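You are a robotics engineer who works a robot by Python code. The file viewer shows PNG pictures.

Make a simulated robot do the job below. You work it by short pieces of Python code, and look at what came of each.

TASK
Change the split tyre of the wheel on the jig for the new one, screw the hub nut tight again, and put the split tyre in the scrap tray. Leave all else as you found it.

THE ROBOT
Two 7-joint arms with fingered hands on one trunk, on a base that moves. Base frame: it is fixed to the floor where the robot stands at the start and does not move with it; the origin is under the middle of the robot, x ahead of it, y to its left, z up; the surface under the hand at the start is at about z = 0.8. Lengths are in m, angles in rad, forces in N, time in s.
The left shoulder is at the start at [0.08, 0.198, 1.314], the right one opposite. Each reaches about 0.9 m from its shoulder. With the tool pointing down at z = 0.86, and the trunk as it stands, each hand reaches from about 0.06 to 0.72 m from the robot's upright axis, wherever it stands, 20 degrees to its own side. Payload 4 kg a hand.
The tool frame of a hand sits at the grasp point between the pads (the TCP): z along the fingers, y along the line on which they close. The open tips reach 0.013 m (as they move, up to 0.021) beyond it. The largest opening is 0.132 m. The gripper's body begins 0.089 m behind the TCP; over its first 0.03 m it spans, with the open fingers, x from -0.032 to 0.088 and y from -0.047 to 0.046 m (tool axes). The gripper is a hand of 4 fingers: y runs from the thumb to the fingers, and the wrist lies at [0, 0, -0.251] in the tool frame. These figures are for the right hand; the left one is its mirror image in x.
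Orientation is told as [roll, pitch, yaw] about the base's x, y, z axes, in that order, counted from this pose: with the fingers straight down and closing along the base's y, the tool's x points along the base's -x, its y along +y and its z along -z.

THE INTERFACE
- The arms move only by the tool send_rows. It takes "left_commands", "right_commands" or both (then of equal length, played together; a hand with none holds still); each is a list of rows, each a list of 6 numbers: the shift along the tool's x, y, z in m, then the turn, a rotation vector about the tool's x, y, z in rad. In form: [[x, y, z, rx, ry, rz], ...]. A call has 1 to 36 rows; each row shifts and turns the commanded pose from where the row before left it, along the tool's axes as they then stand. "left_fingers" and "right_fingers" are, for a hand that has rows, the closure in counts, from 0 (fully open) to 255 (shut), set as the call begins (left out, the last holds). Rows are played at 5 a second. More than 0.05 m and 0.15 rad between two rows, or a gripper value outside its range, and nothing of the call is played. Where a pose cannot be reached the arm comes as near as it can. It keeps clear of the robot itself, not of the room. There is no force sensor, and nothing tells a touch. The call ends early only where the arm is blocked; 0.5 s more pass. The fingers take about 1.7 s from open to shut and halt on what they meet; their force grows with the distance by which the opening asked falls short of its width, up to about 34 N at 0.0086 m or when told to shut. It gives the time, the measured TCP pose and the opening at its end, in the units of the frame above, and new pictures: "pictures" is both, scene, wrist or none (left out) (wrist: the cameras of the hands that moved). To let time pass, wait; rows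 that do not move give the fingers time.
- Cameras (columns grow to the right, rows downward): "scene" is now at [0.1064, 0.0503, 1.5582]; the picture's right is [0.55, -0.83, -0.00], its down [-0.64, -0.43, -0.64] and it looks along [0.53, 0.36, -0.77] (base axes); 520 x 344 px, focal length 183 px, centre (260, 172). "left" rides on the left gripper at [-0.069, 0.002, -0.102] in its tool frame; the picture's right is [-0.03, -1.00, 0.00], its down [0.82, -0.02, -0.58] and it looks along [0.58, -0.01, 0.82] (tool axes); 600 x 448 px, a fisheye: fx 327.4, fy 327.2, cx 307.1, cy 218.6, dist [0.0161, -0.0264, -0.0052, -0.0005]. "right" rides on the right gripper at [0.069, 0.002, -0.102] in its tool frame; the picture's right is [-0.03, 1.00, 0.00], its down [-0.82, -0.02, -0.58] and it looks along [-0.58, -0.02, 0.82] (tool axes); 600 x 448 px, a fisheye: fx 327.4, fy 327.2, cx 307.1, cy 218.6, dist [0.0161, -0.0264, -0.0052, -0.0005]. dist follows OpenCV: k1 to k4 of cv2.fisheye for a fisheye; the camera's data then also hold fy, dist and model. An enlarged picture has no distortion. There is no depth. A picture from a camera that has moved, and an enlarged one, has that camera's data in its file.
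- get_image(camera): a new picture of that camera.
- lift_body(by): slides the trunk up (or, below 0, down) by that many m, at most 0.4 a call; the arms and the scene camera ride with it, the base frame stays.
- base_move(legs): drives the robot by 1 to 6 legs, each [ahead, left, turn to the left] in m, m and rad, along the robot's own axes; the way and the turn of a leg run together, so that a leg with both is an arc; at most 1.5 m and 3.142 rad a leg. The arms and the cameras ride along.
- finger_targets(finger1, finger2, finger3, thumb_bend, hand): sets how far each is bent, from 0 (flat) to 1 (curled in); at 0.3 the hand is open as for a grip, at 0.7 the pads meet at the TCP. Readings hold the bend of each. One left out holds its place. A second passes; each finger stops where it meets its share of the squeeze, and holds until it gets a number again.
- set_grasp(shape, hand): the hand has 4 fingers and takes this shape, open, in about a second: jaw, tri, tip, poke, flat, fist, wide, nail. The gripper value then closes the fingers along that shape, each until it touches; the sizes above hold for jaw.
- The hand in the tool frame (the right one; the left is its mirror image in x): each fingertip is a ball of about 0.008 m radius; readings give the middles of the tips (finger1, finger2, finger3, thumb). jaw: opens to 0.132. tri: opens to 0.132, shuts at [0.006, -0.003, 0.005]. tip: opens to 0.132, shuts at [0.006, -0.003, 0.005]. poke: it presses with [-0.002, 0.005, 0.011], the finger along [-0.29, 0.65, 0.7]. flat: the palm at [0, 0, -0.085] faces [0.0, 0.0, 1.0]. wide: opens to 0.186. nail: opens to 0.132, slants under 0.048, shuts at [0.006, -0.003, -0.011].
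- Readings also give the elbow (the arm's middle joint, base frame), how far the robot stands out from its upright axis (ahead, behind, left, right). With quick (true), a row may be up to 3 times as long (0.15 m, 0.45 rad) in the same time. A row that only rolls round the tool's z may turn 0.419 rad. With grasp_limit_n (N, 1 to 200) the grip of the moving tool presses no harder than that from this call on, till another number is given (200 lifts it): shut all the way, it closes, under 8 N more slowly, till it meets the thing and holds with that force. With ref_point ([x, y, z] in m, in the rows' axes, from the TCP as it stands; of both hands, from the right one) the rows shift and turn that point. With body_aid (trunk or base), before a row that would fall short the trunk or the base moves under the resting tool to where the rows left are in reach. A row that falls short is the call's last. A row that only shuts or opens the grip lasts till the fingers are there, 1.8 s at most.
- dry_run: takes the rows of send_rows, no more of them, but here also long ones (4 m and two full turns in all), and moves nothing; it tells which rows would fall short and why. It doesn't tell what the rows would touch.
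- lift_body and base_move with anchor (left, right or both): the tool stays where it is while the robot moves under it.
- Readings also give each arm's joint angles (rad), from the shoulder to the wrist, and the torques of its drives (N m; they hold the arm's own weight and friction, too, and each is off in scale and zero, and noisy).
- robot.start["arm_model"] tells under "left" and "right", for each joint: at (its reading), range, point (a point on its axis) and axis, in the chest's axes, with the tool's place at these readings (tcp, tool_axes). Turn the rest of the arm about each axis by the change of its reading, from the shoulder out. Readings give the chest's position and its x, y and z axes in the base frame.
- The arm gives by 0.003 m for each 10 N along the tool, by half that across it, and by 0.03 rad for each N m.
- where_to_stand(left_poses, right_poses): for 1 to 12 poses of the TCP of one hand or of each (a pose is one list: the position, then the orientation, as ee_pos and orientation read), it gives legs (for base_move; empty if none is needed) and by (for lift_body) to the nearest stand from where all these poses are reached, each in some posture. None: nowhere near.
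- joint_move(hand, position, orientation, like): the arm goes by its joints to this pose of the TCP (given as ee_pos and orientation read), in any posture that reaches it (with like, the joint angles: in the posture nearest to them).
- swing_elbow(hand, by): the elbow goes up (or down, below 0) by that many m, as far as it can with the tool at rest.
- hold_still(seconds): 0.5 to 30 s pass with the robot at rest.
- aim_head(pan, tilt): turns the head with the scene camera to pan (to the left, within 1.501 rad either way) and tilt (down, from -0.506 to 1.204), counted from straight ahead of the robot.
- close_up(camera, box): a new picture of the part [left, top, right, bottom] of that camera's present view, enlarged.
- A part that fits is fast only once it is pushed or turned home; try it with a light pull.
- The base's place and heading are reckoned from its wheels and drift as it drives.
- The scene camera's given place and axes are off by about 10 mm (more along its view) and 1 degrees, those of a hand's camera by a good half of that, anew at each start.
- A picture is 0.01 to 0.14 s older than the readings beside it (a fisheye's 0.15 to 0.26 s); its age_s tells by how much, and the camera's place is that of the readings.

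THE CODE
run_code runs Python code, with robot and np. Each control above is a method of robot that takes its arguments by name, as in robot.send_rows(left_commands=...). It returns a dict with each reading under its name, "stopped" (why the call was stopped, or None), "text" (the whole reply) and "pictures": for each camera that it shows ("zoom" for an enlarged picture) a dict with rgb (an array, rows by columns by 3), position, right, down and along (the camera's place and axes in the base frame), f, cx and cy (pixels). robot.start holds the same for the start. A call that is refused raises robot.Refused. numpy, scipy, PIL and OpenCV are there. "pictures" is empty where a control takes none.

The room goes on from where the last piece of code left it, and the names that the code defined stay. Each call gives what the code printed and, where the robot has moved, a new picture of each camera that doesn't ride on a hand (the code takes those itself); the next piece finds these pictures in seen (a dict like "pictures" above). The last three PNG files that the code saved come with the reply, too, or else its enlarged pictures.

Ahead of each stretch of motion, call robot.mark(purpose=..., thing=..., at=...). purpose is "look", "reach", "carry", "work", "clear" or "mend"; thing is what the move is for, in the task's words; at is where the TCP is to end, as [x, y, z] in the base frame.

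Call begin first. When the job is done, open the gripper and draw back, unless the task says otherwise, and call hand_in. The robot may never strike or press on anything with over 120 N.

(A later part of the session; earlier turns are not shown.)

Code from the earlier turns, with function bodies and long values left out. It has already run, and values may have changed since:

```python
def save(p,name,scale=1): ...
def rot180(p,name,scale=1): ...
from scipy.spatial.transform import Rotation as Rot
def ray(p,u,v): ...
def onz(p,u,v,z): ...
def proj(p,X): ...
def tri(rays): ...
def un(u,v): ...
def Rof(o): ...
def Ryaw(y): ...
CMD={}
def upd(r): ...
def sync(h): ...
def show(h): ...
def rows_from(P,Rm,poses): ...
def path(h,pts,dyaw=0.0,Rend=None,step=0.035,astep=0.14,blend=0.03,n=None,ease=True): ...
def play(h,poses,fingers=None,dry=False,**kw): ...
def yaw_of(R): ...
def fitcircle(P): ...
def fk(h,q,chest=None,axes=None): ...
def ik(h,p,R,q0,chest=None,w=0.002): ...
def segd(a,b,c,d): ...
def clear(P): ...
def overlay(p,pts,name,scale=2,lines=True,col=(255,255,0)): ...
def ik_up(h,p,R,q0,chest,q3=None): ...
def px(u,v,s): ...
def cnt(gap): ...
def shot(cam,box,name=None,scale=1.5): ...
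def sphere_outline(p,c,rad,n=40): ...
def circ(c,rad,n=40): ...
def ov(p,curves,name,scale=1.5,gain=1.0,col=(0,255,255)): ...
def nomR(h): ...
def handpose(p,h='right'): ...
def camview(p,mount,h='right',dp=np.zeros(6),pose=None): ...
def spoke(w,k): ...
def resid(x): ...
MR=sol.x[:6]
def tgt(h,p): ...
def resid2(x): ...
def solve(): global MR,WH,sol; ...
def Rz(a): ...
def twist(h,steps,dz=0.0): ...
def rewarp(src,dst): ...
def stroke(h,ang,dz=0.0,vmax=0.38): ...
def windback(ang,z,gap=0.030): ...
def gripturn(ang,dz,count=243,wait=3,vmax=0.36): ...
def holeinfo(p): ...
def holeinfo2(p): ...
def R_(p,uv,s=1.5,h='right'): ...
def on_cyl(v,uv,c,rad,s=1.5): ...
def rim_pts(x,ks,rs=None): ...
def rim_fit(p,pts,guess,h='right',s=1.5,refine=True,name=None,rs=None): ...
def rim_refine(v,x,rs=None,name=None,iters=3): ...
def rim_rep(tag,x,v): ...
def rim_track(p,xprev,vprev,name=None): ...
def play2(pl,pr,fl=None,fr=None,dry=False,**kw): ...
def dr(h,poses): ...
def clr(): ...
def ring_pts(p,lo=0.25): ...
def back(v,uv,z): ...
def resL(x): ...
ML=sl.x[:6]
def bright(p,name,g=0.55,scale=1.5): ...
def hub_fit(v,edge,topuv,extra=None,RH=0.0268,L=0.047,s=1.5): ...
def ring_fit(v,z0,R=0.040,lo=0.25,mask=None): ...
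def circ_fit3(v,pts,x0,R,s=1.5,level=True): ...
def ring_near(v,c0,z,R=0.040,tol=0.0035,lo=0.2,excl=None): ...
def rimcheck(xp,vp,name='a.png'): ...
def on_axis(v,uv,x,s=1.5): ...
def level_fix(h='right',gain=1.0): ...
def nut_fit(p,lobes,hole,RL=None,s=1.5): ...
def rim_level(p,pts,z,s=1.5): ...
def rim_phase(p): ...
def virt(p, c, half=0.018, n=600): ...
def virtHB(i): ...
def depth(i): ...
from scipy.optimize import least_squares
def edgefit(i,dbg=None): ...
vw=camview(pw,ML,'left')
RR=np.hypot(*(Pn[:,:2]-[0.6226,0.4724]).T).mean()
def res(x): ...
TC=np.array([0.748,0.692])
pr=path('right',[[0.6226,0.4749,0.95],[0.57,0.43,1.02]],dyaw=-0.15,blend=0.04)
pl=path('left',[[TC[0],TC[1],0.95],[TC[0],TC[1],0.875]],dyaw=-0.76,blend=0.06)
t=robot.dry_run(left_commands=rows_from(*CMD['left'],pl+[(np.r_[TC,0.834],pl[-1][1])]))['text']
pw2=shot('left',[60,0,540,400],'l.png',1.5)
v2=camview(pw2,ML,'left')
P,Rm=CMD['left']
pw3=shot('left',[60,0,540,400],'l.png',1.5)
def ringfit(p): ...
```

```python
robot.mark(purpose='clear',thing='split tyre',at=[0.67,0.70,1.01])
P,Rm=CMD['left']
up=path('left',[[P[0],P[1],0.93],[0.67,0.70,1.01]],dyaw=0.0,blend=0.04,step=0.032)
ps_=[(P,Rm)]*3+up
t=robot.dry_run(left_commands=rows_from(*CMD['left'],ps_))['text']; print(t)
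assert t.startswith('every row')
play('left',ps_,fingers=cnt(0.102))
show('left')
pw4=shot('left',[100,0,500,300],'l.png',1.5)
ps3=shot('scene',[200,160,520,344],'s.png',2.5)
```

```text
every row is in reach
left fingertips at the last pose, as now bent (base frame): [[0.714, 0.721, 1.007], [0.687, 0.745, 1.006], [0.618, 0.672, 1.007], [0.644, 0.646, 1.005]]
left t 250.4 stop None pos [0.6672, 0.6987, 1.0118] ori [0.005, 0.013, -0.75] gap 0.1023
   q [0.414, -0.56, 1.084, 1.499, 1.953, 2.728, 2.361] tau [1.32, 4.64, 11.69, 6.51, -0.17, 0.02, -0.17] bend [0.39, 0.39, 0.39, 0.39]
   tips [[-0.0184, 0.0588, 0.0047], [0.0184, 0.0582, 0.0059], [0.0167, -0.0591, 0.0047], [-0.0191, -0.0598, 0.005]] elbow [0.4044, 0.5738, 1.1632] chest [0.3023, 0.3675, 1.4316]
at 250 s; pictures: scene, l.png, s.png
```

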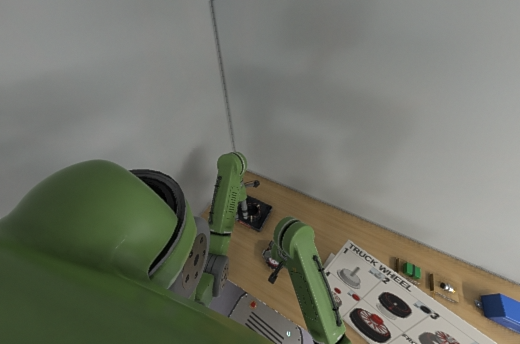

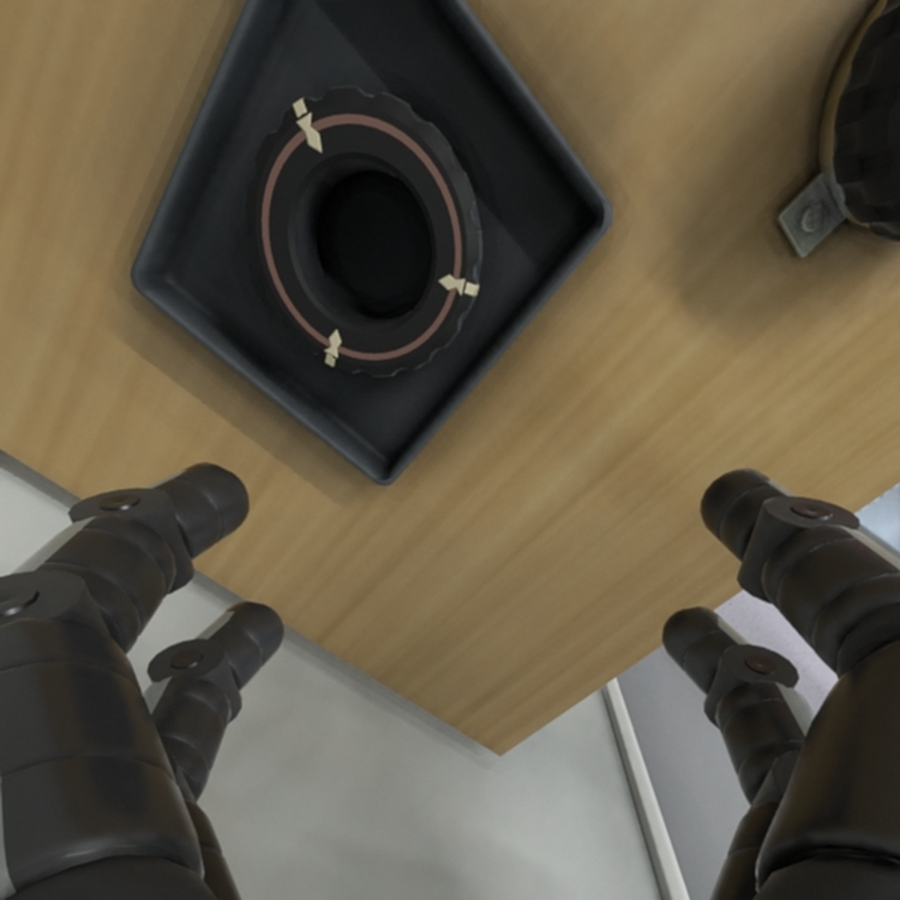

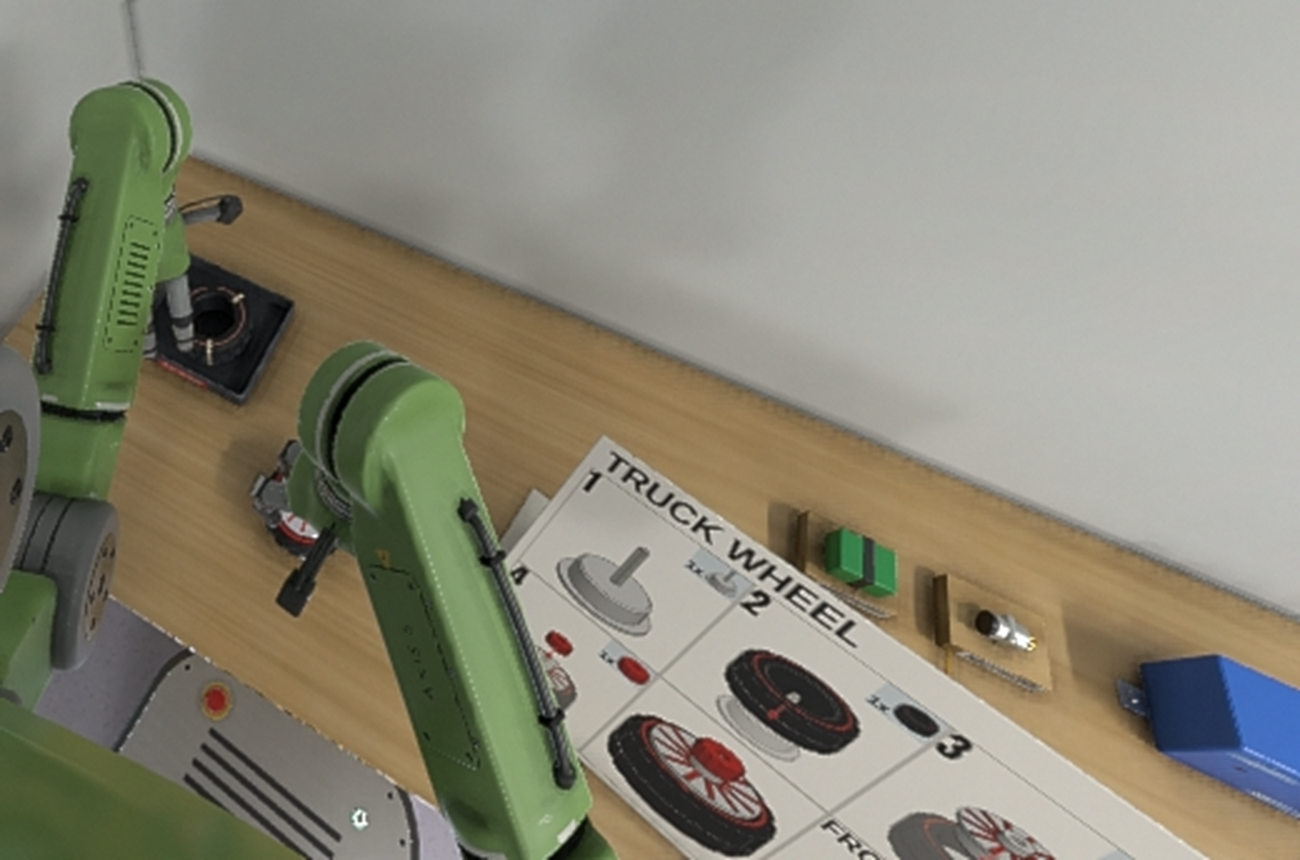

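```python
v4=camview(pw4,ML,'left')
print([np.round(onz(v4,*px(*b,1.5),0.826)[:2],4) for b in [(610,212),(385,483),(134,278)]])
pa=shot('left',[440,0,600,160],'a.png',1.5)
pb=shot('right',[285,85,415,215],'b.png',1.5)
vb=camview(pb,MR)
im=np.asarray(pb['rgb']).astype(float)
print(pb['f'])
```

```text
[array([0.6838, 0.6028]), array([0.6673, 0.7672]), array([0.8118, 0.7801])]
1370.4
at 250 s; pictures: a.png, b.png
```

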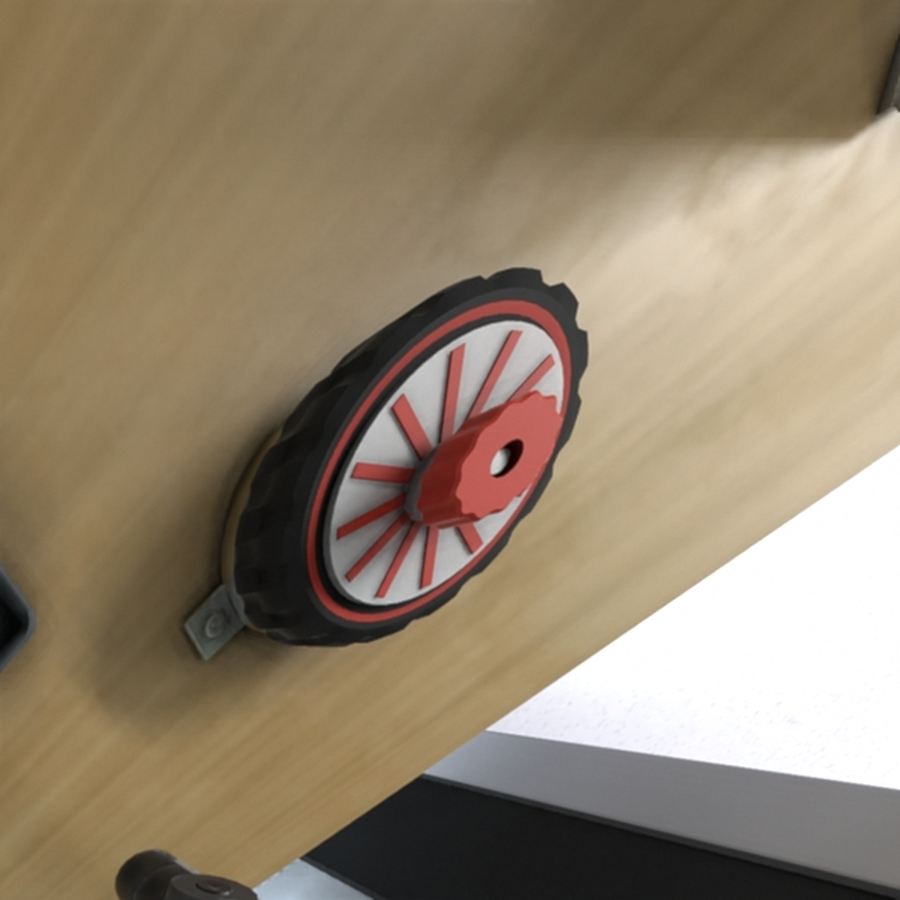

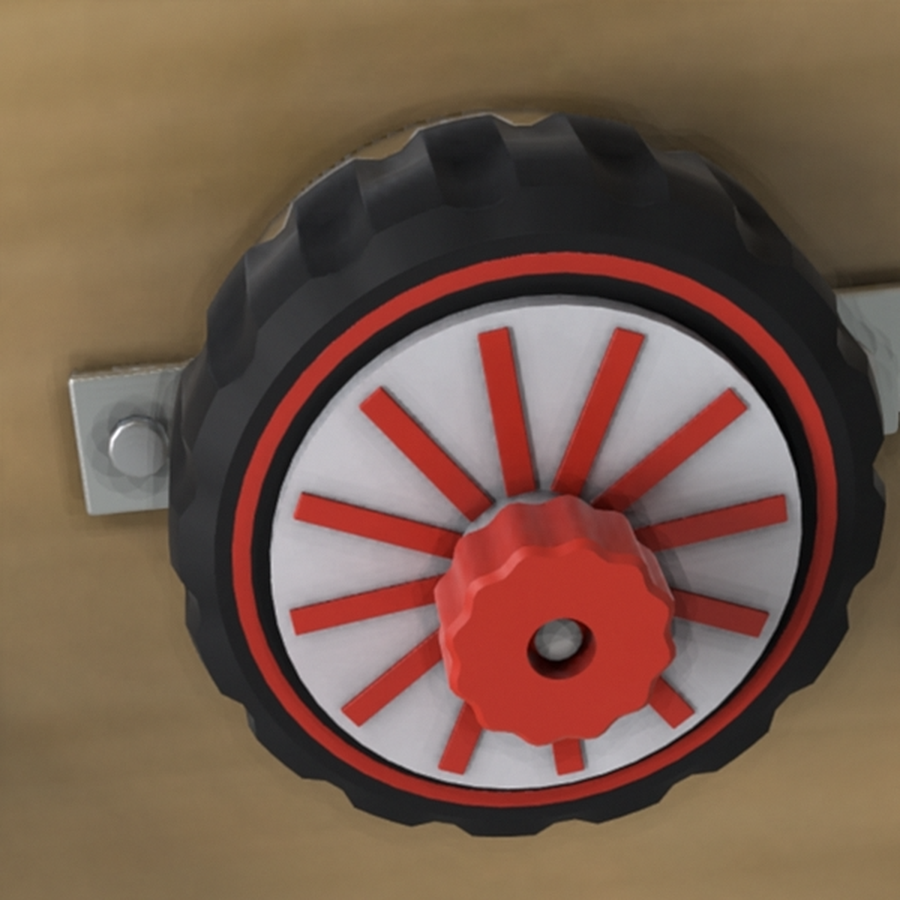

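Request:
hand_in()

```text
Handed in.
```

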